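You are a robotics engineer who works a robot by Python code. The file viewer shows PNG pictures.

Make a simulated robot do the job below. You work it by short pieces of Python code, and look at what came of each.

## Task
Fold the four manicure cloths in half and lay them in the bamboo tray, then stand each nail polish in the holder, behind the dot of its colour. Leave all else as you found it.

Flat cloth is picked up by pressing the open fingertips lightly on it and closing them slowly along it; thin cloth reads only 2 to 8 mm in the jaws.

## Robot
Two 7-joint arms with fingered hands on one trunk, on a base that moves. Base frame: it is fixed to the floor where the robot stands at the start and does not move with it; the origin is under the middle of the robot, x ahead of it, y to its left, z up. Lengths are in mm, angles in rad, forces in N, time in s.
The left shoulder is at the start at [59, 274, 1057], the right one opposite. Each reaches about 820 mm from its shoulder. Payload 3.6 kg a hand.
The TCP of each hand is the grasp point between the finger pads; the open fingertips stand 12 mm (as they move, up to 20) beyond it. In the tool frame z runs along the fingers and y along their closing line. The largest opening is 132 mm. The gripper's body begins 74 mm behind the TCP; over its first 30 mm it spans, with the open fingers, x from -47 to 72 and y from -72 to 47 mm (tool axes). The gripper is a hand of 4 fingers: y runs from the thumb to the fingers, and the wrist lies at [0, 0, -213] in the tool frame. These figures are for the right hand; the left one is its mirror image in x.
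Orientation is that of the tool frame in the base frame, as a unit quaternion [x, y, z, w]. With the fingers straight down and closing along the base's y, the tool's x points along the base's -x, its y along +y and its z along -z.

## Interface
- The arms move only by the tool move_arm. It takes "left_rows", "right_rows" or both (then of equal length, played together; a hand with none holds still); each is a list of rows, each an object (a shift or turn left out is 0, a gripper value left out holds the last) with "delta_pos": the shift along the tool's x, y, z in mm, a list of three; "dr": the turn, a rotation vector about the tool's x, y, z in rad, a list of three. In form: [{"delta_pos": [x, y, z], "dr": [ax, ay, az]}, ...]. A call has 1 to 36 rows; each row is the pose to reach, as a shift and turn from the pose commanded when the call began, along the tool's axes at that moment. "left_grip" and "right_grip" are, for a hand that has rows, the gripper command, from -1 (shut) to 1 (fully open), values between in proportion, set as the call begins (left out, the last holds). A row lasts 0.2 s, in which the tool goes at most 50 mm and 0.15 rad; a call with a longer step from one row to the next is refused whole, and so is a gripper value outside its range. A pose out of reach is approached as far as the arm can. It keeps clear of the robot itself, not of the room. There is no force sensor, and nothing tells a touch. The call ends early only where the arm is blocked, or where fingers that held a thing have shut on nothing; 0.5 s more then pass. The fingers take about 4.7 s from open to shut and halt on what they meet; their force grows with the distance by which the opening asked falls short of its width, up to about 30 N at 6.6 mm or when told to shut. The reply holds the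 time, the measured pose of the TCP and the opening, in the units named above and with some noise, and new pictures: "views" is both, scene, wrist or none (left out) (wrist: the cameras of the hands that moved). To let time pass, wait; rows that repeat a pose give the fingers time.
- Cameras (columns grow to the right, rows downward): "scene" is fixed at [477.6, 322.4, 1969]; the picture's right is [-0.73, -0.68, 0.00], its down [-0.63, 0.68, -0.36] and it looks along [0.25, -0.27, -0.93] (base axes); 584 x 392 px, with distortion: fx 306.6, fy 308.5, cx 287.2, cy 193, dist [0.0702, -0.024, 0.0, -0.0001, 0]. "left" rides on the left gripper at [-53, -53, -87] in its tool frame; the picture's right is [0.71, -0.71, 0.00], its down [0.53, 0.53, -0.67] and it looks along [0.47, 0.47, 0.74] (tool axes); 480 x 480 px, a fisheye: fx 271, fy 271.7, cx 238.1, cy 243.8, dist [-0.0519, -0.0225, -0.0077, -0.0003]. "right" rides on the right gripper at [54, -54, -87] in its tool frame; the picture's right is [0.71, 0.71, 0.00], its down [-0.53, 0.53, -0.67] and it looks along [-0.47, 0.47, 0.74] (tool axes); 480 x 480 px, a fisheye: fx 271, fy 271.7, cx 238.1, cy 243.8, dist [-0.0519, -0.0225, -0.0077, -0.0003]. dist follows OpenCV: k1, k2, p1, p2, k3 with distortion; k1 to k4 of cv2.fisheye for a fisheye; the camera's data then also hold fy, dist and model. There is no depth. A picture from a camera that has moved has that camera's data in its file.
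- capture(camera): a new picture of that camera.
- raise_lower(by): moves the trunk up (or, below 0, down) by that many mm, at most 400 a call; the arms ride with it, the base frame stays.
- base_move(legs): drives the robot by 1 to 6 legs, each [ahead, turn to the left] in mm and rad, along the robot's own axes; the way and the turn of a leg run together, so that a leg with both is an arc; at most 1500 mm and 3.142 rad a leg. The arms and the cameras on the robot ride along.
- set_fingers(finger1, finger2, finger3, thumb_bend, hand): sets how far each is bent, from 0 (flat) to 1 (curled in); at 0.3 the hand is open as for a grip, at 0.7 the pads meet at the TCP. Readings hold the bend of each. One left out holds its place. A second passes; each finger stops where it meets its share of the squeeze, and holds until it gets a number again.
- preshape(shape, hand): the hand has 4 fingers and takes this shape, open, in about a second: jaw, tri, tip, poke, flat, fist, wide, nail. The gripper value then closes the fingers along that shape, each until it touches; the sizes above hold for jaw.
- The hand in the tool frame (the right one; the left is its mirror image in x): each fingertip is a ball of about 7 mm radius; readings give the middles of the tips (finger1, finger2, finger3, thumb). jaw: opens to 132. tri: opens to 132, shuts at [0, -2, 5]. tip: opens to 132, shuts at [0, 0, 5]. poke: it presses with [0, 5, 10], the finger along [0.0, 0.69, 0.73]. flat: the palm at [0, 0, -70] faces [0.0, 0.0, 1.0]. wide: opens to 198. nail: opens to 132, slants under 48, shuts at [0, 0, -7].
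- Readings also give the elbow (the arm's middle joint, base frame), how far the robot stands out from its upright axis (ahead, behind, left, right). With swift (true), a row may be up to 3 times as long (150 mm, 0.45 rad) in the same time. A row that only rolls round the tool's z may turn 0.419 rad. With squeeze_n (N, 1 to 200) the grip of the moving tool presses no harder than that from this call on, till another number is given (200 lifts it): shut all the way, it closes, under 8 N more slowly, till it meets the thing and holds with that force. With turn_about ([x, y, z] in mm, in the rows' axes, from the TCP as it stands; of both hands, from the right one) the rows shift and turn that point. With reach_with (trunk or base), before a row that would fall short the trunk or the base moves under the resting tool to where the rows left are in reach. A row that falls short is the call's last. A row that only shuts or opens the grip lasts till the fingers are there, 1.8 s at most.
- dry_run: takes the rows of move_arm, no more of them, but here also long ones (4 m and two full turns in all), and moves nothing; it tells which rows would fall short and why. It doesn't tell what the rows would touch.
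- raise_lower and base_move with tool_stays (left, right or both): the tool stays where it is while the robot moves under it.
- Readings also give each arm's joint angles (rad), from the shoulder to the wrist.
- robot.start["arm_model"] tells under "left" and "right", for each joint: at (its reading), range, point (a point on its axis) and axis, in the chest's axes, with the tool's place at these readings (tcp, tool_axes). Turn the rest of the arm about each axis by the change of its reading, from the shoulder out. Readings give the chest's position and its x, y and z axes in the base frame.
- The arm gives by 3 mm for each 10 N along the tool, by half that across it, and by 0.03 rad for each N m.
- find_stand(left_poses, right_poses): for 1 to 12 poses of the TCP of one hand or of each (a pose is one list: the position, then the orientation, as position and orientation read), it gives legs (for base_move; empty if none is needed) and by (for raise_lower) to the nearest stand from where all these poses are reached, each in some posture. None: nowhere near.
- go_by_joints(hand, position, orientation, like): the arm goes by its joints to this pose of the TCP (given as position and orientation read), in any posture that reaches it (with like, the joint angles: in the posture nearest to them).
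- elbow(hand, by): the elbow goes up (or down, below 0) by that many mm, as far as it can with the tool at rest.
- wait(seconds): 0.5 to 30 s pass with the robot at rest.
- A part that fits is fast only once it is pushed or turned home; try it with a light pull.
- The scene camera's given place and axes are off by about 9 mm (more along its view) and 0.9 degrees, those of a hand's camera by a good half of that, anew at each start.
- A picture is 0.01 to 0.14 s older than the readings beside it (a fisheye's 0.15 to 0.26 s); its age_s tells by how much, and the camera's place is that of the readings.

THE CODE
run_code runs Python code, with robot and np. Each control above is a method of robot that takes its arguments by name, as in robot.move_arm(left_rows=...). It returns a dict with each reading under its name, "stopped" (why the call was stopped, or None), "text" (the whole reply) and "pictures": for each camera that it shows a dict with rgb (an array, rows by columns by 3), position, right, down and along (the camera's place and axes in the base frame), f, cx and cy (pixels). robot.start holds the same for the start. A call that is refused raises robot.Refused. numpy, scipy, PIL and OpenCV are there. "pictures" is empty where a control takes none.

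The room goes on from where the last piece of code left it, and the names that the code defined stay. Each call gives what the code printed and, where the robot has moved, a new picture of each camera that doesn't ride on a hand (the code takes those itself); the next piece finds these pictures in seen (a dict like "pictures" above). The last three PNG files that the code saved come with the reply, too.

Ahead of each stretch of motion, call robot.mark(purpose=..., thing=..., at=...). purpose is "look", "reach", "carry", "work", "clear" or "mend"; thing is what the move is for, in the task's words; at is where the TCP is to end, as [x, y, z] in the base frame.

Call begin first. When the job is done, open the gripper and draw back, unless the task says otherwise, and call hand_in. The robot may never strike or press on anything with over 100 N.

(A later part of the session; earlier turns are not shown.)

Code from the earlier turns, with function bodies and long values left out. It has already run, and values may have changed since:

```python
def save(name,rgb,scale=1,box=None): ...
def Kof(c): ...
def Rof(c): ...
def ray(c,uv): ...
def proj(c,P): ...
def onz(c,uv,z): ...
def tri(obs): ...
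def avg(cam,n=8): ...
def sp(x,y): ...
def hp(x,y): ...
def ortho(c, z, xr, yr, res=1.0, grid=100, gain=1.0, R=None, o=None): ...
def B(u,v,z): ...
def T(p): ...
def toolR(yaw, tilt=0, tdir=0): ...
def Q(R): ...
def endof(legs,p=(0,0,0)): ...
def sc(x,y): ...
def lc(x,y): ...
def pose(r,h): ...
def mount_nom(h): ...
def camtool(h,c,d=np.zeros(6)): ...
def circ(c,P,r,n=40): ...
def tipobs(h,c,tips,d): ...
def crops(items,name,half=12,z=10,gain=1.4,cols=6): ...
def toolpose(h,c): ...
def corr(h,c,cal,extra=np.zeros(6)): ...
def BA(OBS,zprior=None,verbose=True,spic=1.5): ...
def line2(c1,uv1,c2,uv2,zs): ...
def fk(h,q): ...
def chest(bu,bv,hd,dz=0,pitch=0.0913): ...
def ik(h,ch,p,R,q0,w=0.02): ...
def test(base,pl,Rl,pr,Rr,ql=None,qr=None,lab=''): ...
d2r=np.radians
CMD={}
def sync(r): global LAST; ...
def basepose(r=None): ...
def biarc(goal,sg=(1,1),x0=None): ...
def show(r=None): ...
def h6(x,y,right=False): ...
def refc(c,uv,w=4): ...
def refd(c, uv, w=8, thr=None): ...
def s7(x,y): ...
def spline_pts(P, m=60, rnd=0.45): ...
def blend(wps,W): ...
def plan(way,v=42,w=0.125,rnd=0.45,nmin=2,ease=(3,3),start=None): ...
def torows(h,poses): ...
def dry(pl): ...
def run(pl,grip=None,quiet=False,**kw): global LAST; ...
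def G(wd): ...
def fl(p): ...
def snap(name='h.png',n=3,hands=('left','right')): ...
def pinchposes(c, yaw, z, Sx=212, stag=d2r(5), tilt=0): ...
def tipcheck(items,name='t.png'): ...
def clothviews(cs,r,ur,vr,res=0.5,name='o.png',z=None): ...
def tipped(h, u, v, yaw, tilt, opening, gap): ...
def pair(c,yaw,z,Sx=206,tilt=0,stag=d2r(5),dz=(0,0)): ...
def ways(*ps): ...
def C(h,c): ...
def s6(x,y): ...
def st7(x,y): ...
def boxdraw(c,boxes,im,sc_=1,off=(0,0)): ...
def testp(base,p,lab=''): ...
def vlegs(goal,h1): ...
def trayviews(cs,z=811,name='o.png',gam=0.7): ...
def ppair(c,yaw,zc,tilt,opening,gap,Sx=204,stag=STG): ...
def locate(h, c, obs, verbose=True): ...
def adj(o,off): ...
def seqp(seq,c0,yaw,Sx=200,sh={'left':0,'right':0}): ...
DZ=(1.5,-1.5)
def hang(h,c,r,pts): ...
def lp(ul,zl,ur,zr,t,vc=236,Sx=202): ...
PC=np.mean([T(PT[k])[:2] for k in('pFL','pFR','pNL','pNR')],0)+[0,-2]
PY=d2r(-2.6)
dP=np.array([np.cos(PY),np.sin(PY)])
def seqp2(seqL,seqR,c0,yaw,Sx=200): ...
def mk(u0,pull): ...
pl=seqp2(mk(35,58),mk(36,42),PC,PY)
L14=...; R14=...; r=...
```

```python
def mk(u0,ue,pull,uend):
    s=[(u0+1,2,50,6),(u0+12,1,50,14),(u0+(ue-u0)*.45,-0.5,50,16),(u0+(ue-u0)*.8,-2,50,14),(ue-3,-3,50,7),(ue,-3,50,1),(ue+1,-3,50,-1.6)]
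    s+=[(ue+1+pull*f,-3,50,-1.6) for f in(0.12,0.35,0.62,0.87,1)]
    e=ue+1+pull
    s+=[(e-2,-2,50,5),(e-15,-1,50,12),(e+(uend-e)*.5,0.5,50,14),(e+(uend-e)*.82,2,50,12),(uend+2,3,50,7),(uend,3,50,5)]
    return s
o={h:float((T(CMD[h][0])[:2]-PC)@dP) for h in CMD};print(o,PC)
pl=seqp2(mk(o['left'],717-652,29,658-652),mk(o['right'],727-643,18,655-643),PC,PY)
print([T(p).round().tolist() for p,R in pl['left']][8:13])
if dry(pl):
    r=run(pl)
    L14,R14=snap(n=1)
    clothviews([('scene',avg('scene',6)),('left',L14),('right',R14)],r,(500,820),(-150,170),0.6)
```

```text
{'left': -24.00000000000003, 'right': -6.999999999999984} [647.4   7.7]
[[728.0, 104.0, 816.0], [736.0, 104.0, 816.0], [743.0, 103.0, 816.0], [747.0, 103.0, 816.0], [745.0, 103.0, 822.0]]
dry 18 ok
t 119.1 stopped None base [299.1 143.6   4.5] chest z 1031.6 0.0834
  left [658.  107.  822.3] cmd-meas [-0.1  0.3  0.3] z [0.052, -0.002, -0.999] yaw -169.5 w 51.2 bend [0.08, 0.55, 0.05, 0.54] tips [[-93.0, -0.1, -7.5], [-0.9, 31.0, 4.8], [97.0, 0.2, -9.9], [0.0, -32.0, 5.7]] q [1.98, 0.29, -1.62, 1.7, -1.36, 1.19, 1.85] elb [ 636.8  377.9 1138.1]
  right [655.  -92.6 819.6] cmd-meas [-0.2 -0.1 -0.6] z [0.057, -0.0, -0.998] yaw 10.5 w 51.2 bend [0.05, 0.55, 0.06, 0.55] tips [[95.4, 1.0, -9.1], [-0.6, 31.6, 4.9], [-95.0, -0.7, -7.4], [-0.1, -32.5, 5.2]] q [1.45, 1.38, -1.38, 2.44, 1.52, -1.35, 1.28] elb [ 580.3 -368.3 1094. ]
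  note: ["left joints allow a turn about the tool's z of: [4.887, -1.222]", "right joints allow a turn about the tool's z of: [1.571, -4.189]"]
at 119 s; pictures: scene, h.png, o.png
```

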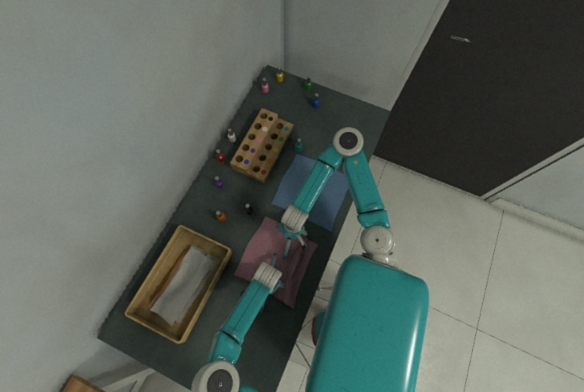

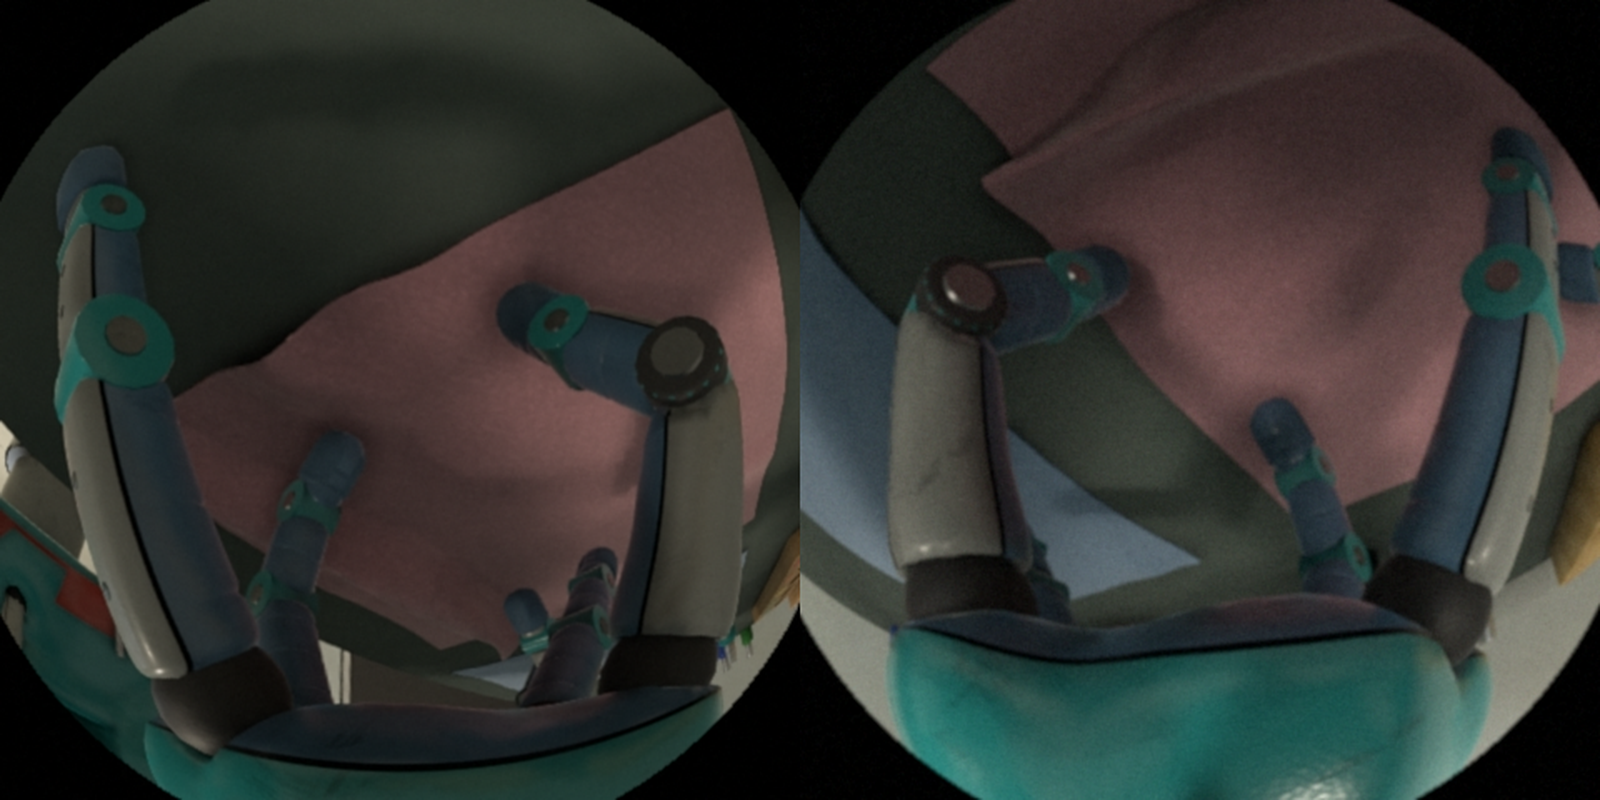

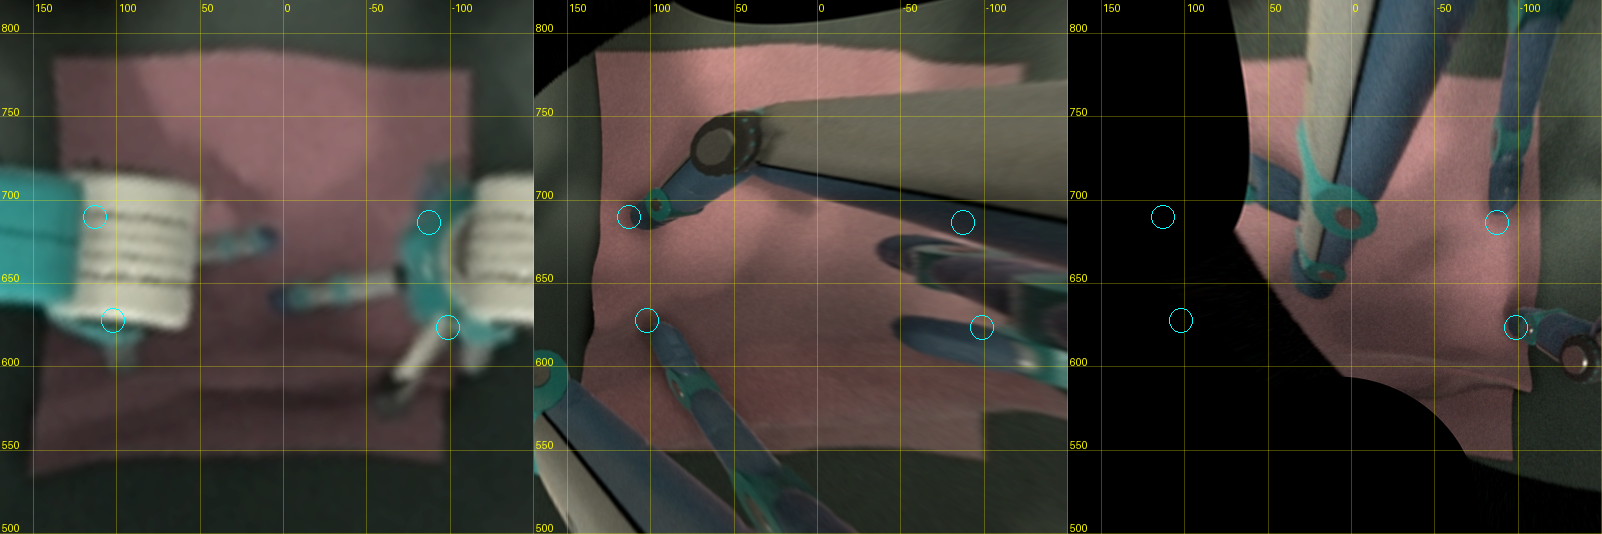

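```python
robot.mark(purpose='work',thing='pink manicure cloth',at=fl(B(*(PC+[34,8]),815)))
PC2=PC+[0,8]
def mk(u0,push):
    return [(u0+3,3,50,4),(u0,3,50,1),(u0,3,50,-1.7)]+[(u0+push*f,3,50,-1.7) for f in(0.08,0.25,0.45,0.65,0.83,0.95,1)]
pl=seqp2(mk(650-652,34),mk(643-643,34),PC2,PY,Sx=196)
if dry(pl):
    r=run(pl)
    L14,R14=snap(n=1)
    clothviews([('scene',avg('scene',6)),('left',L14),('right',R14)],r,(500,820),(-150,170),0.6)
```

```text
dry 10 ok
t 121.6 stopped None base [299.1 143.6   4.5] chest z 1030.3 0.0832
  left [681.5 112.4 817.9] cmd-meas [ 2.3 -0.3 -2. ] z [0.044, -0.001, -0.999] yaw -169.6 w 48.6 bend [0.08, 0.57, 0.05, 0.54] tips [[-93.0, -0.1, -7.5], [0.1, 28.3, 5.3], [97.0, 0.2, -9.9], [0.0, -32.0, 5.7]] q [1.96, 0.3, -1.64, 1.62, -1.33, 1.18, 1.75] elb [ 638.9  381.4 1132. ]
  right [675.  -83.6 814.2] cmd-meas [ 1.9 -0.2 -1.9] z [0.048, -0.003, -0.999] yaw 10.5 w 49.3 bend [0.05, 0.55, 0.05, 0.56] tips [[95.4, 1.0, -9.1], [-0.6, 31.6, 4.9], [-95.2, -0.2, -9.5], [0.4, -31.3, 4.8]] q [1.49, 1.33, -1.42, 2.35, 1.53, -1.34, 1.25] elb [ 594.5 -357.1 1091.9]
  note: ["left joints allow a turn about the tool's z of: [4.712, -1.222]", "right joints allow a turn about the tool's z of: [1.745, -4.189]"]
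at 122 s; pictures: scene, h.png, o.png
```

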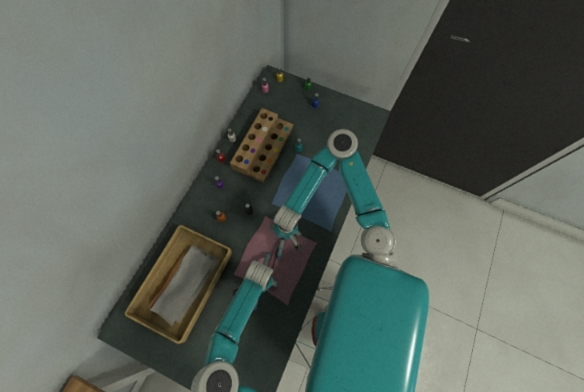

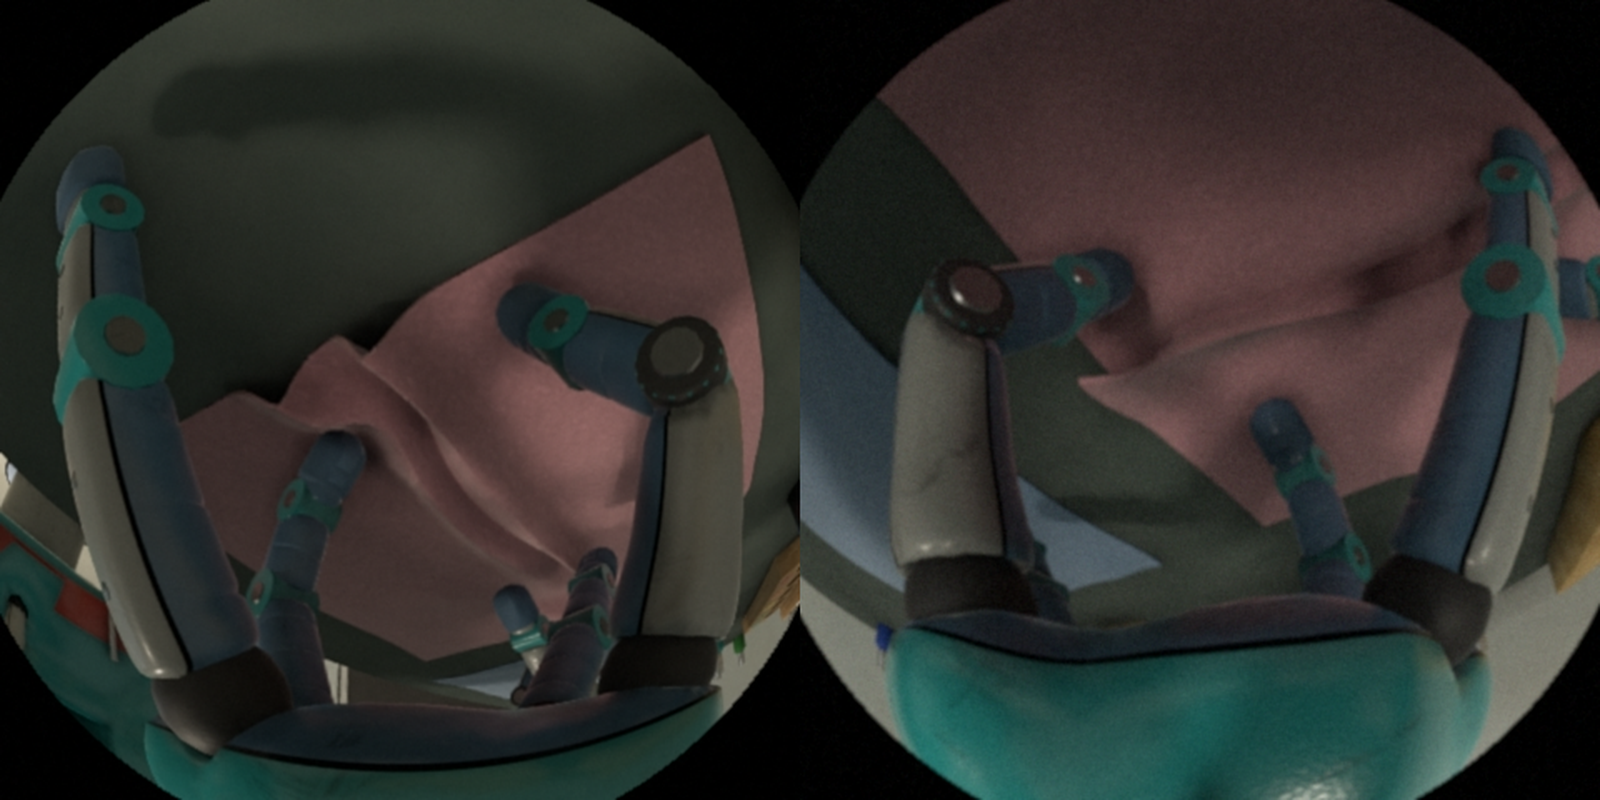

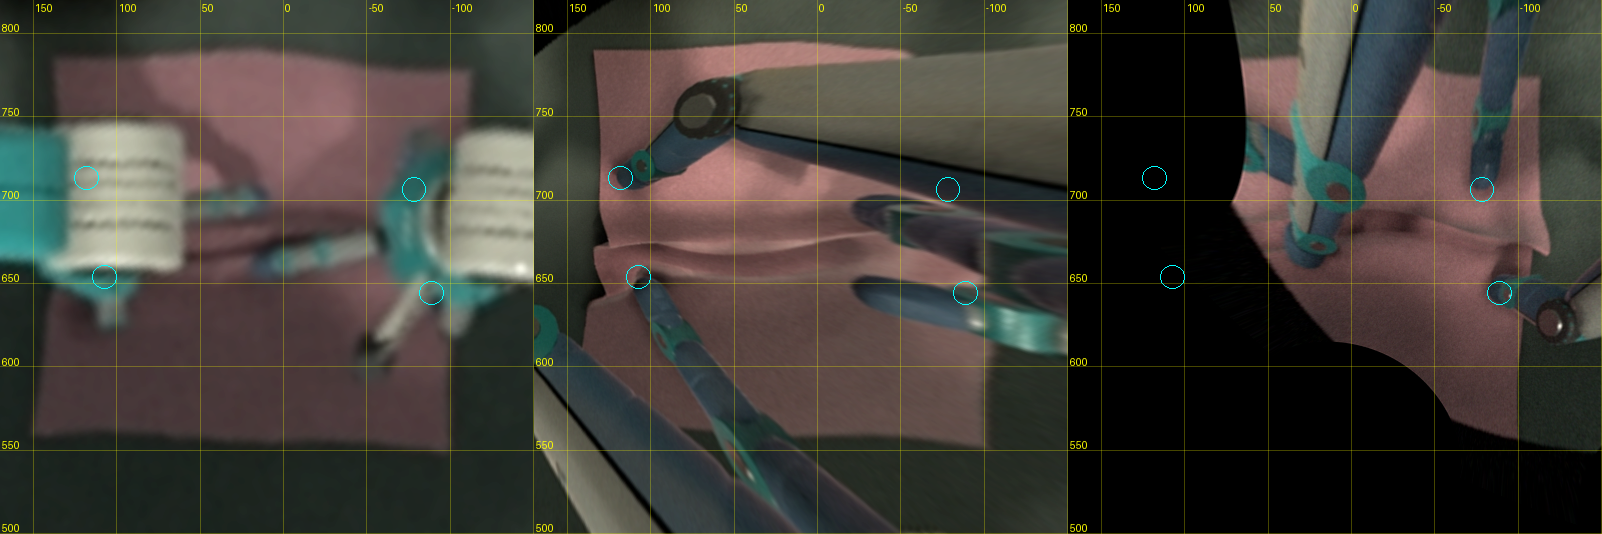

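```python
def mk(u0,u1):
    return [(u0-3,2,50,2),(u0+(u1-u0)*.7,0.5,45,2),(u1,0,40,1.6)]+[(u1,0,30,1.6)]*8
pl=seqp2(mk(684-652,672-652),mk(677-643,666-643),PC2,PY,Sx=196)
r=run(pl,grip=-1,squeeze_n=10)
L14,R14=snap(n=1)
clothviews([('scene',avg('scene',6)),('left',L14),('right',R14)],r,(500,820),(-150,170),0.6)
```

```text
t 124.5 stopped None base [299.1 143.6   4.5] chest z 1030.4 0.0836
  left [671.4 112.7 821.8] cmd-meas [ 0.3 -0.  -4.2] z [0.0, 0.003, -1.0] yaw -169.6 w 0.0 bend [0.12, 0.68, 0.11, 0.69] tips [[-89.6, 0.7, -4.2], [0.4, 2.1, 8.9], [91.0, -0.6, -5.7], [0.5, -11.1, 6.7]] q [1.96, 0.3, -1.62, 1.63, -1.29, 1.21, 1.74] elb [ 639.5  383.2 1132. ]
  right [666.2 -83.  815.6] cmd-meas [-0.3 -0.3 -1.6] z [0.01, -0.002, -1.0] yaw 10.4 w 0.0 bend [0.06, 0.68, 0.07, 0.7] tips [[95.2, 0.0, -9.1], [0.2, 8.5, 6.8], [-93.9, -0.5, -8.2], [-0.2, -4.0, 7.1]] q [1.49, 1.33, -1.42, 2.36, 1.57, -1.35, 1.25] elb [ 594.6 -356.9 1093. ]
  note: ["left joints allow a turn about the tool's z of: [4.712, -1.396]", "right joints allow a turn about the tool's z of: [1.745, -4.189]"]
at 125 s; pictures: scene, h.png, o.png
```

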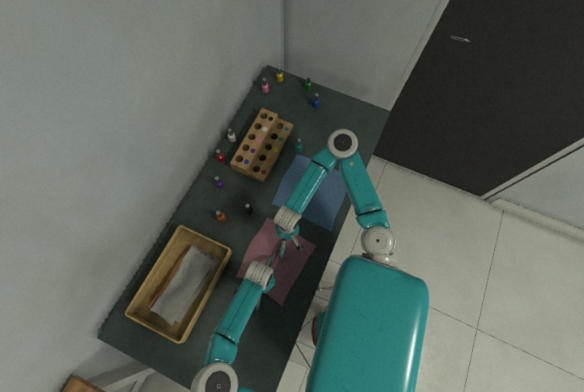

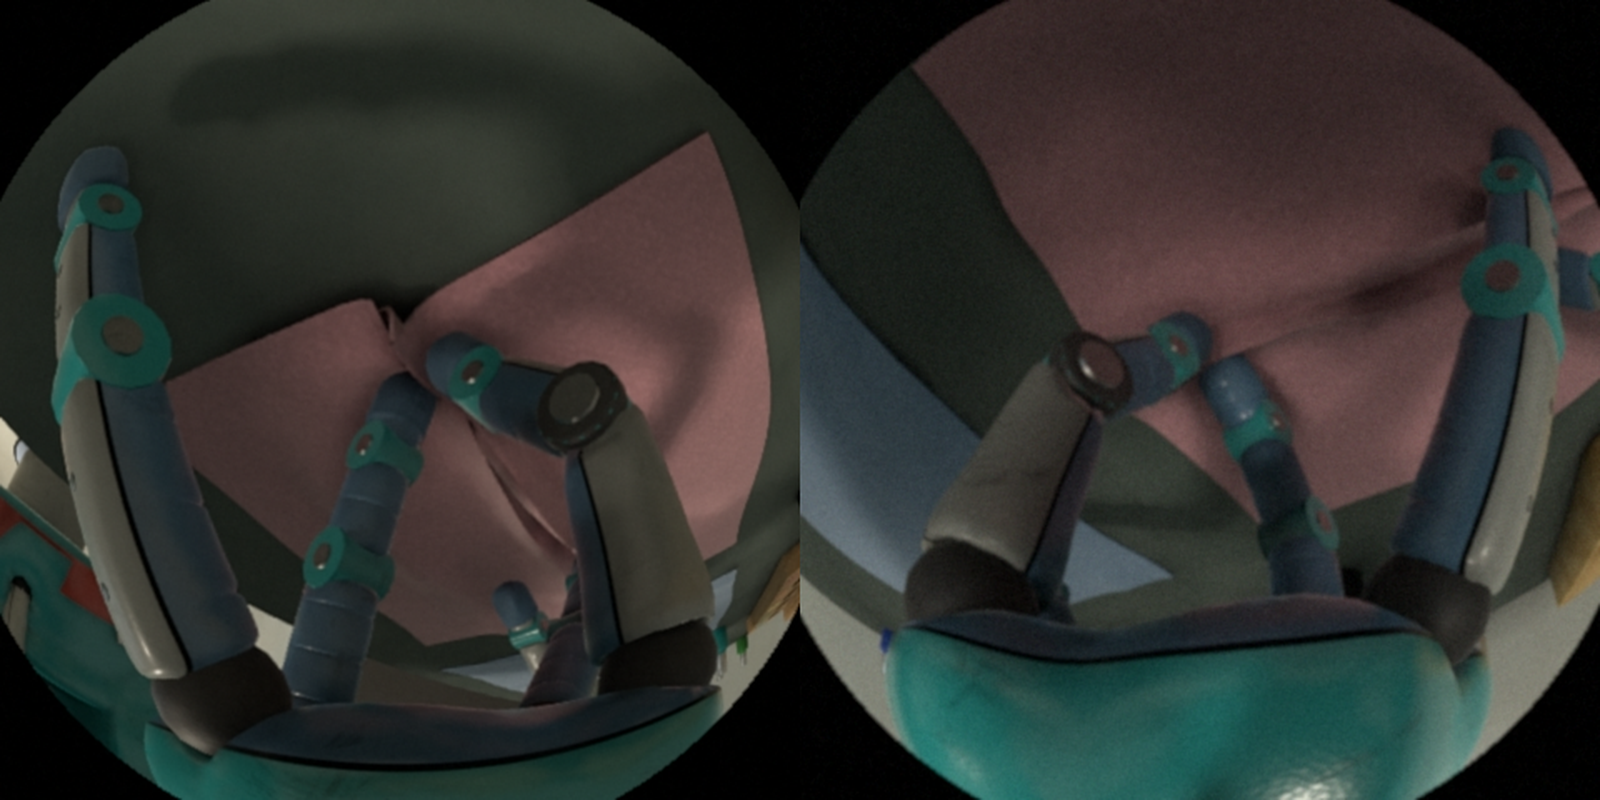

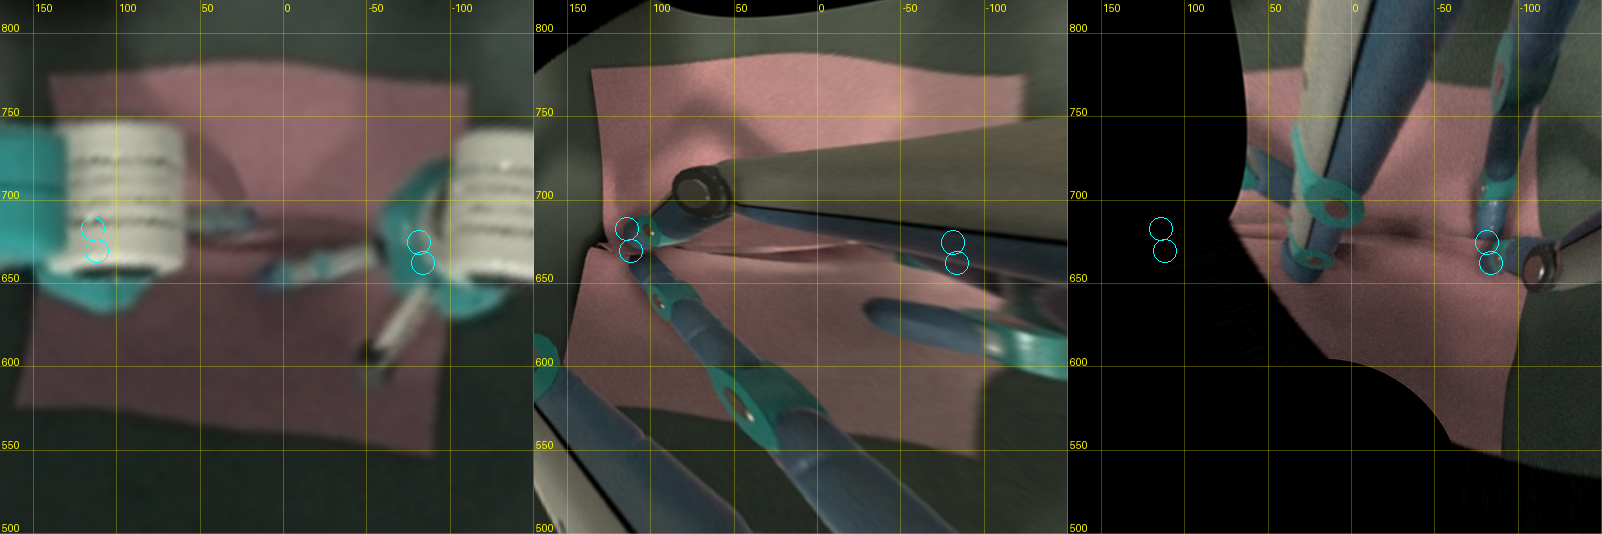

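```python
robot.mark(purpose='carry',thing='pink manicure cloth',at=fl(B(965,236,850)))
a=pair((669,16),d2r(-1.5),885,197,tilt=d2r(1),stag=d2r(10),dz=DZ)
r=run(plan(ways(a),v=20,ease=(4,2)))
L15,R15=snap(n=1)
```

```text
t 126.5 stopped None base [299.1 143.6   4.5] chest z 1030.6 0.0842
  left [671.6 115.  886.7] cmd-meas [-0.1 -0.6 -0.2] z [0.016, 0.0, -1.0] yaw -171.3 w 0.0 bend [0.28, 0.69, 0.28, 0.69] tips [[-76.0, 0.0, 4.1], [0.4, 1.9, 7.7], [74.8, 0.1, 3.2], [0.5, -11.1, 6.7]] q [2.05, 0.37, -1.54, 1.64, -1.21, 1.3, 1.69] elb [ 629.1  393.8 1167.1]
  right [666.5 -82.9 883.9] cmd-meas [-0.1  0.4 -0.4] z [0.015, -0.005, -1.0] yaw 8.4 w 0.0 bend [0.27, 0.68, 0.28, 0.7] tips [[75.1, -0.2, 4.2], [-0.1, 7.1, 7.9], [-75.2, 0.0, 4.1], [0.3, -4.7, 7.1]] q [1.62, 1.38, -1.31, 2.35, 1.78, -1.46, 1.24] elb [ 582.1 -359.6 1125. ]
  note: ["left joints allow a turn about the tool's z of: [4.712, -1.92]", "right joints allow a turn about the tool's z of: [1.745, -4.189]"]
at 127 s; pictures: scene, h.png
```

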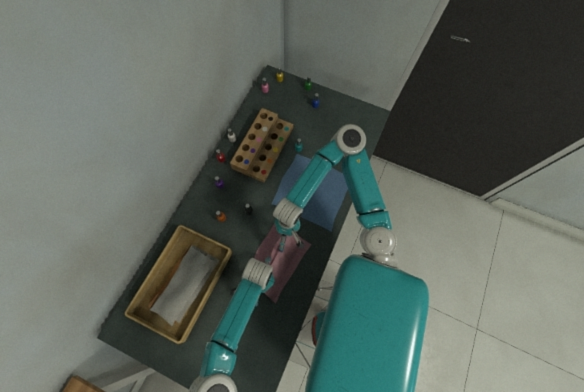

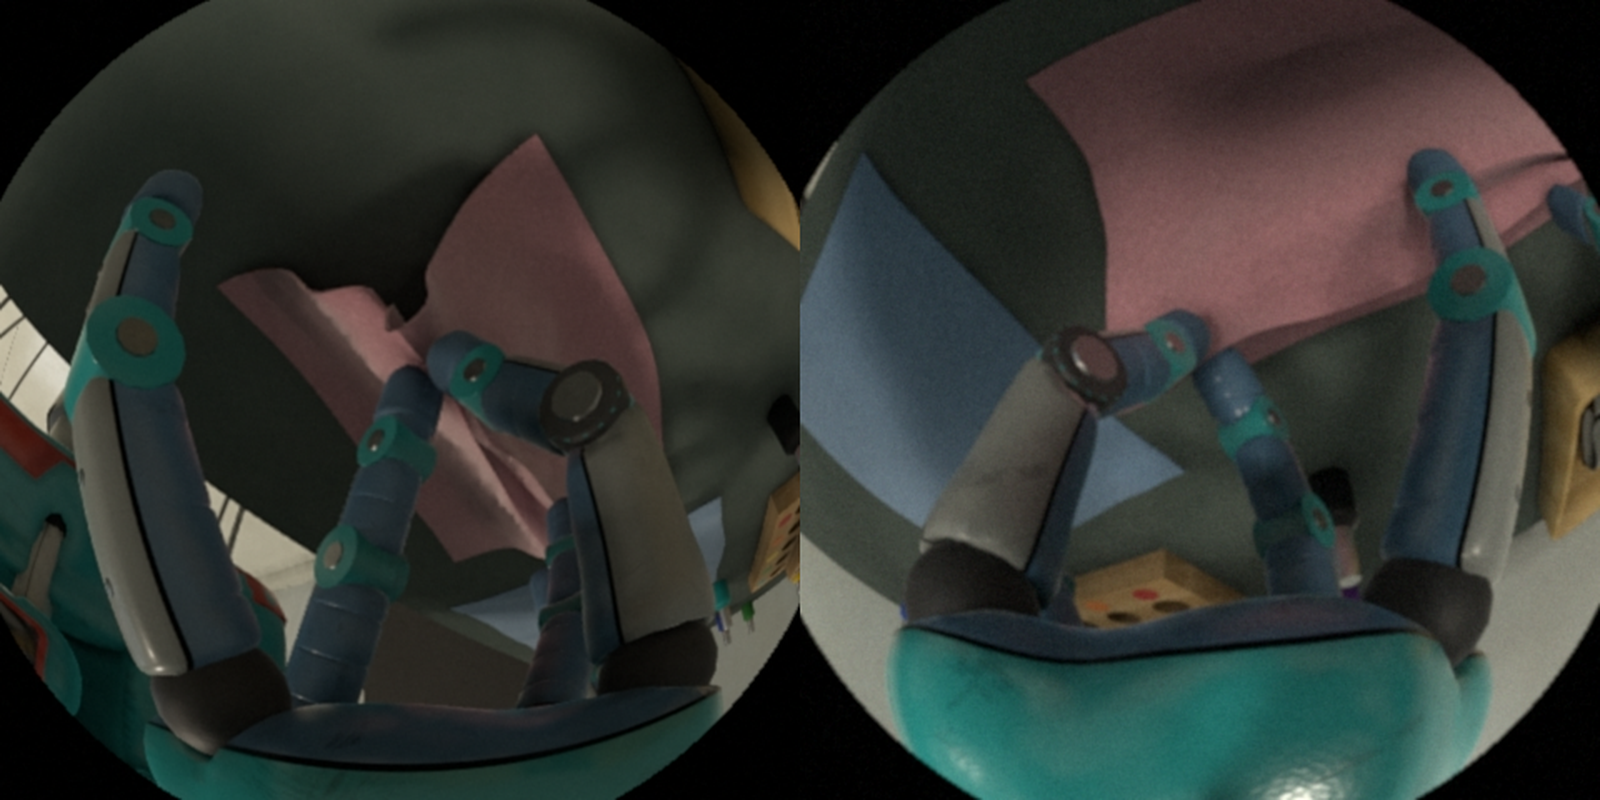

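```python
a=pair((675,30),d2r(-1),985,197,tilt=d2r(3),stag=d2r(7),dz=DZ);b=pair((780,170),0,1025,198,tilt=d2r(8),dz=DZ);c=pair((872,236),0,1020,198,tilt=d2r(12),dz=DZ);d=pair((872,236),0,965,198,tilt=d2r(14),dz=DZ)
pl=plan(ways(a,b,c,d),v=36,ease=(3,6),rnd=[(0.5,0.5),(0.5,0.5),(0.3,0.7)])
print([(int(T(p)[0]),int(T(p)[1]),int(p[2])) for p,R in pl['right']])
if dry(pl):
    r=run(pl)
    r=robot.set_fingers(finger1=0.0,hand='left')
    r=robot.set_fingers(finger3=0.0,hand='right');LAST=r
    L15,R15=snap(n=2);S15=avg('scene',8);save('s.png',S15['rgb'],6,(110,210,260,370))
```

```text
[(667, -80, 894), (668, -77, 916), (672, -71, 949), (684, -54, 974), (702, -30, 991), (721, -5, 1001), (741, 20, 1008), (763, 45, 1014), (786, 69, 1019), (811, 92, 1021), (837, 112, 1020), (859, 128, 1014), (870, 135, 996), (871, 136, 980), (872, 137, 969), (872, 137, 963)]
dry 16 ok
t 130.1 stopped None base [299.1 143.6   4.5] chest z 1031.7 0.0836
  left [872.3 335.3 966.2] cmd-meas [-0.3 -0.3  0.3] z [0.241, -0.002, -0.97] yaw -174.9 w 0.0 bend [0.28, 0.69, 0.28, 0.69] tips [[-76.0, 0.0, 4.1], [0.4, 1.9, 7.7], [74.8, 0.1, 3.2], [0.5, -11.1, 6.7]] q [1.92, 0.81, -1.5, 1.36, -1.38, 1.41, 0.95] elb [ 609.4  534.  1164.1]
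  right [872.2 137.1 963.4] cmd-meas [-0.2 -0.1  0.1] z [0.239, 0.004, -0.971] yaw 5.0 w 0.0 bend [0.27, 0.68, 0.28, 0.7] tips [[75.1, -0.2, 4.2], [-0.1, 7.1, 7.9], [-75.2, 0.0, 4.1], [0.3, -4.7, 7.1]] q [1.9, 0.55, -1.36, 1.23, 1.64, -1.54, 1.09] elb [ 683.5 -117.8 1145.1]
  note: ["left joints allow a turn about the tool's z of: [3.84, -2.094]", "right joints allow a turn about the tool's z of: [1.92, -4.014]"]
at 133 s; pictures: scene, h.png, s.png
```

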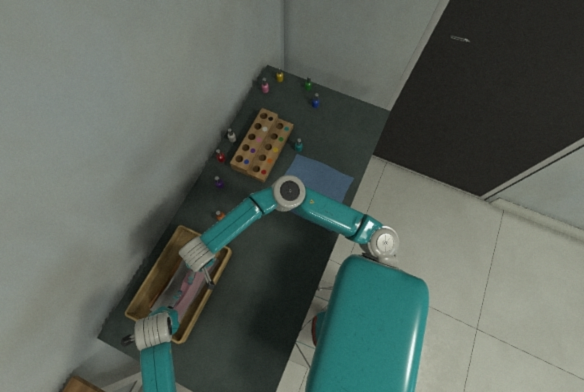

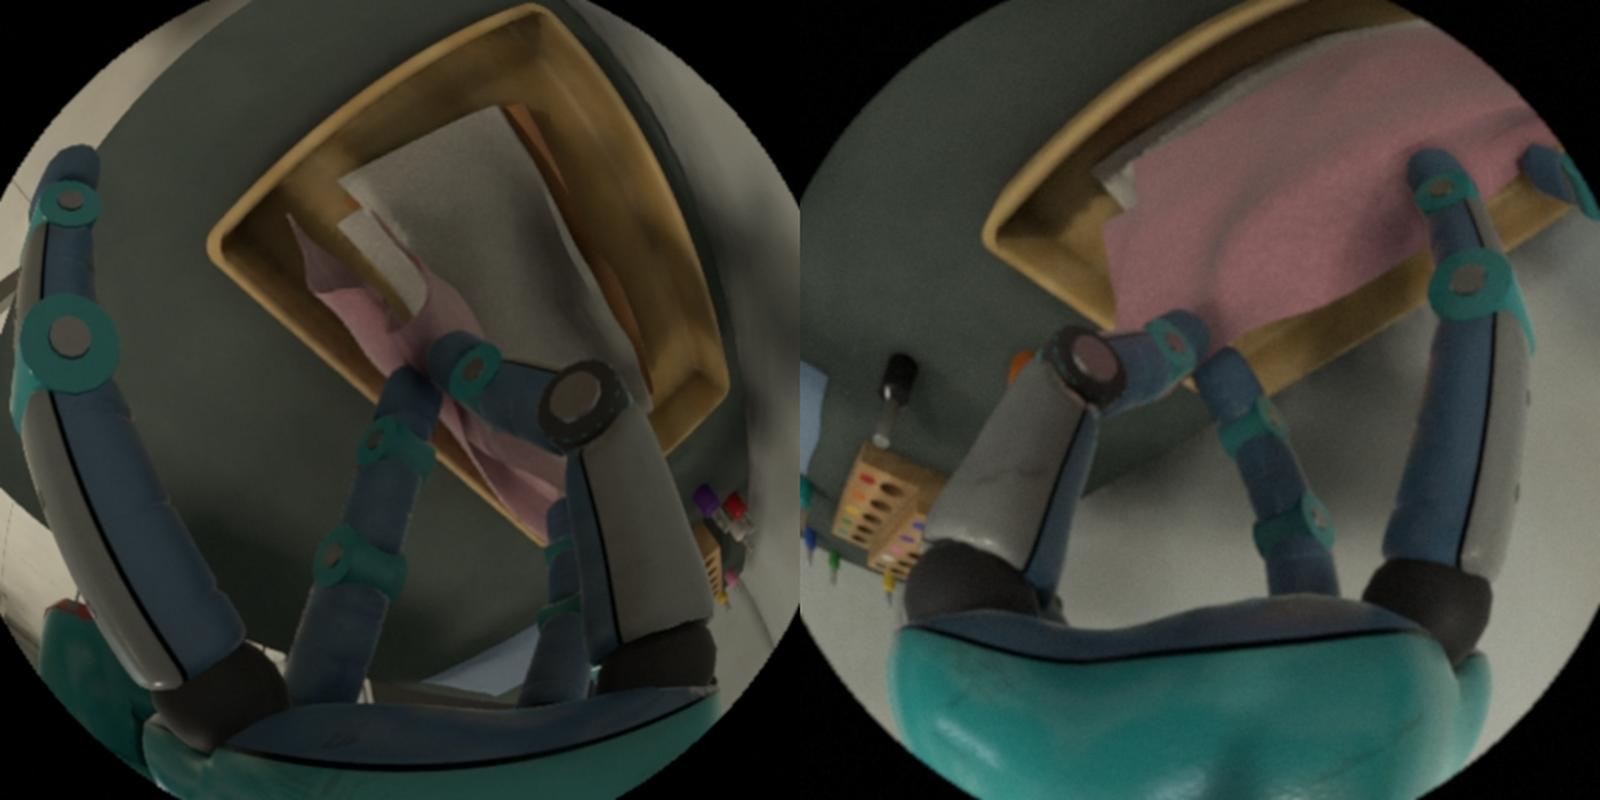

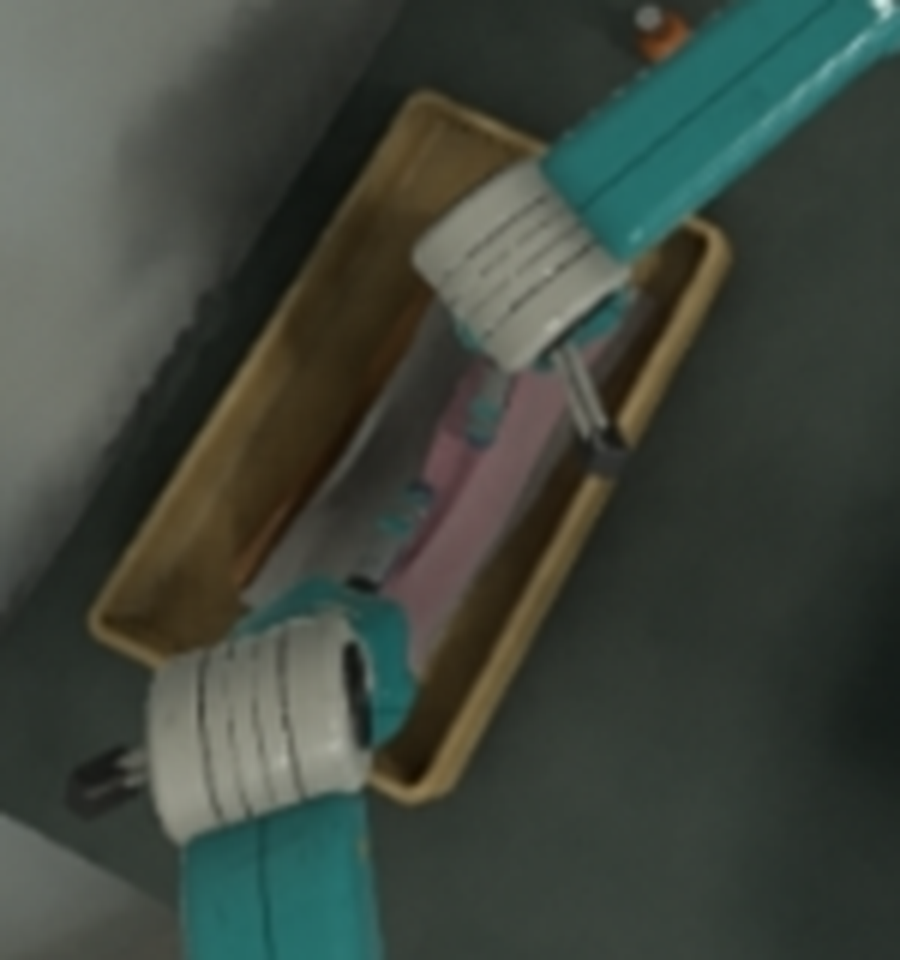

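```python
P_=lambda u,z,t:pair((u,236),0,z,198,tilt=d2r(t),dz=DZ)
pl=plan(ways(P_(868,938,15),P_(905,919,18),P_(950,880,22),P_(978,850,24)),v=14,ease=(2,3),rnd=0.4)
if dry(pl):
    r=run(pl)
    L15,R15=snap(n=2)
```

```text
dry 14 ok
t 136.0 stopped None base [299.1 143.6   4.5] chest z 1030.4 0.0844
  left [977.4 335.3 851.6] cmd-meas [ 0.6 -0.3 -0.1] z [0.404, 0.002, -0.915] yaw -174.6 w 84.5 bend [0.05, 0.69, 0.28, 0.69] tips [[-97.1, 0.3, -11.3], [0.4, 1.9, 7.7], [74.8, 0.1, 3.2], [0.5, -11.1, 6.7]] q [1.73, 0.56, -1.58, 0.96, -1.57, 1.09, 0.81] elb [ 643.9  482.3 1085. ]
  right [978.6 136.3 848.5] cmd-meas [-0.6  0.7  0. ] z [0.406, -0.001, -0.914] yaw 5.4 w 60.5 bend [0.27, 0.68, 0.0, 0.7] tips [[75.1, -0.2, 4.2], [-0.1, 7.1, 7.9], [-98.8, -0.2, -11.9], [0.3, -4.7, 7.1]] q [1.73, 0.35, -1.48, 0.84, 1.42, -1.22, 0.9] elb [ 691.9  -73.2 1069. ]
  note: ["left joints allow a turn about the tool's z of: [3.665, -2.094]", "right joints allow a turn about the tool's z of: [2.094, -3.84]"]
at 136 s; pictures: scene, h.png
```

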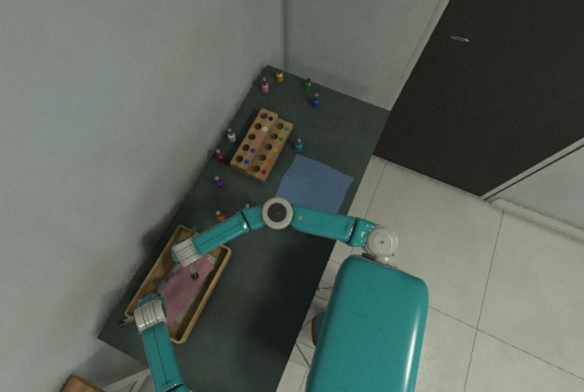

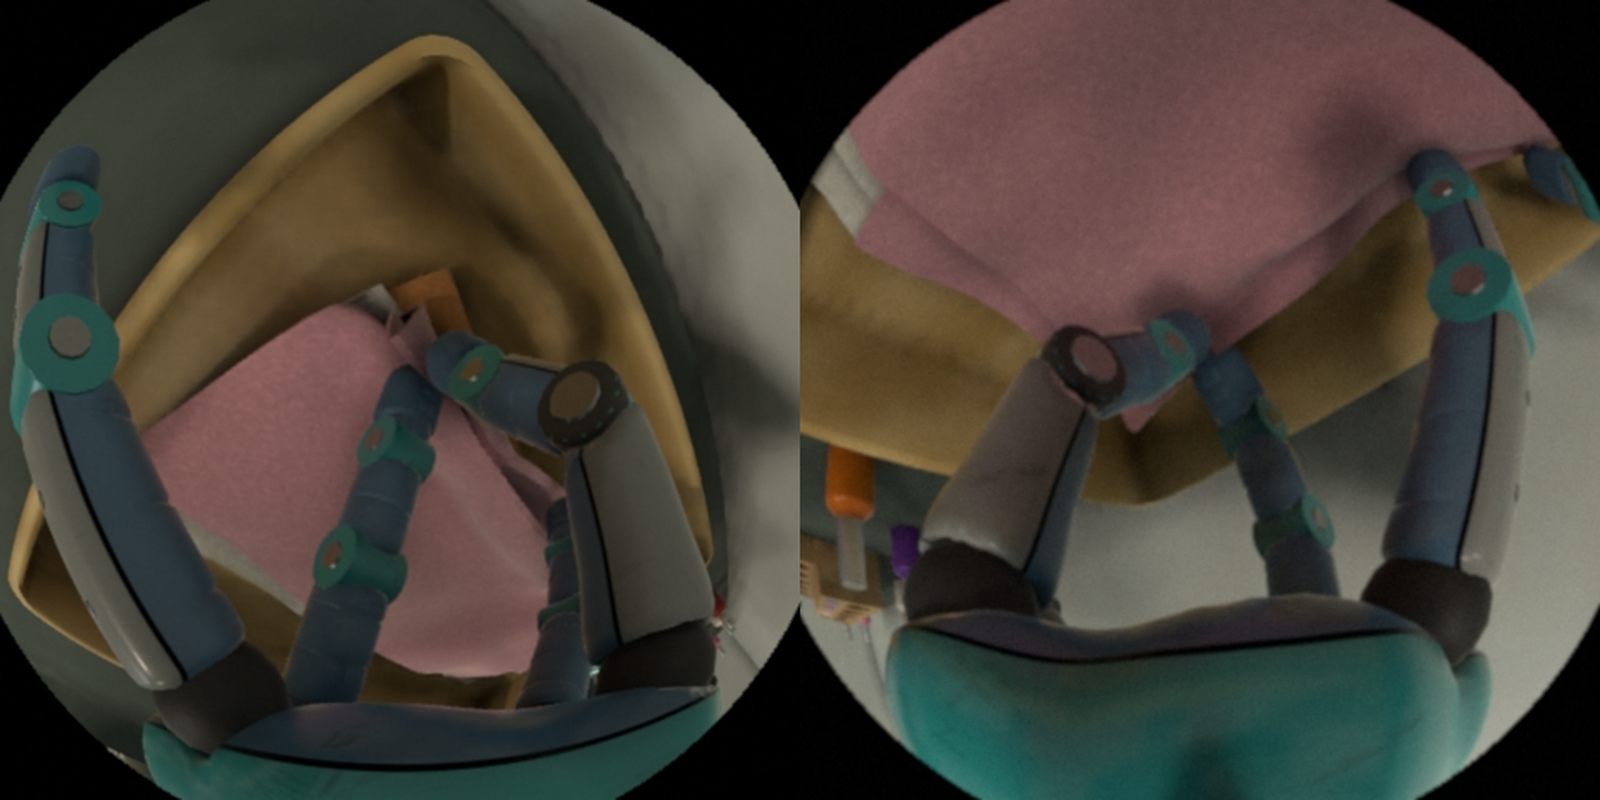

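```python
robot.mark(purpose='clear',thing='pink manicure cloth',at=fl(B(880,236,965)))
seq=[(978,849,24),(978,848,24),(979,847,24),(981,847,24),(986,848,25),(992,851,26),(999,857,28),(1003,868,30),(1003,885,30),(993,908,30),(972,932,27),(944,950,22),(917,959,17),(902,962,14)]
pl=ways(*[pair((u,236),0,z,198+min(2*i,12),tilt=d2r(t),dz=DZ) for i,(u,z,t) in enumerate(seq)])
if dry(pl):
    r=run(pl,grip=G(26))
    L16,R16=snap(n=4)
    trayviews([('left',L16),('right',R16)],z=819)
```

```text
dry 14 ok
t 140.1 stopped None base [299.1 143.6   4.5] chest z 1030.6 0.0842
  left [901.3 341.7 963. ] cmd-meas [ 0.7 -0.7  0.5] z [0.246, -0.0, -0.969] yaw -174.8 w 26.2 bend [0.06, 0.62, 0.06, 0.62] tips [[-95.7, 0.3, -9.8], [-0.2, 20.0, 6.0], [95.8, 0.5, -9.0], [-0.1, -19.7, 5.0]] q [1.91, 0.74, -1.51, 1.2, -1.39, 1.41, 0.85] elb [ 617.8  517.7 1155.1]
  right [901.5 130.9 960.3] cmd-meas [0.5 0.1 0.2] z [0.244, 0.001, -0.97] yaw 4.9 w 25.3 bend [0.08, 0.62, 0.05, 0.62] tips [[92.4, 0.4, -6.7], [0.3, 19.6, 4.6], [-97.1, 0.3, -10.1], [-0.4, -19.6, 5.2]] q [1.91, 0.51, -1.39, 1.09, 1.65, -1.52, 0.97] elb [ 683.8 -106.3 1141.1]
  note: ["left joints allow a turn about the tool's z of: [3.84, -2.443]", "right joints allow a turn about the tool's z of: [2.094, -3.84]"]
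at 140 s; pictures: scene, h.png, o.png
```

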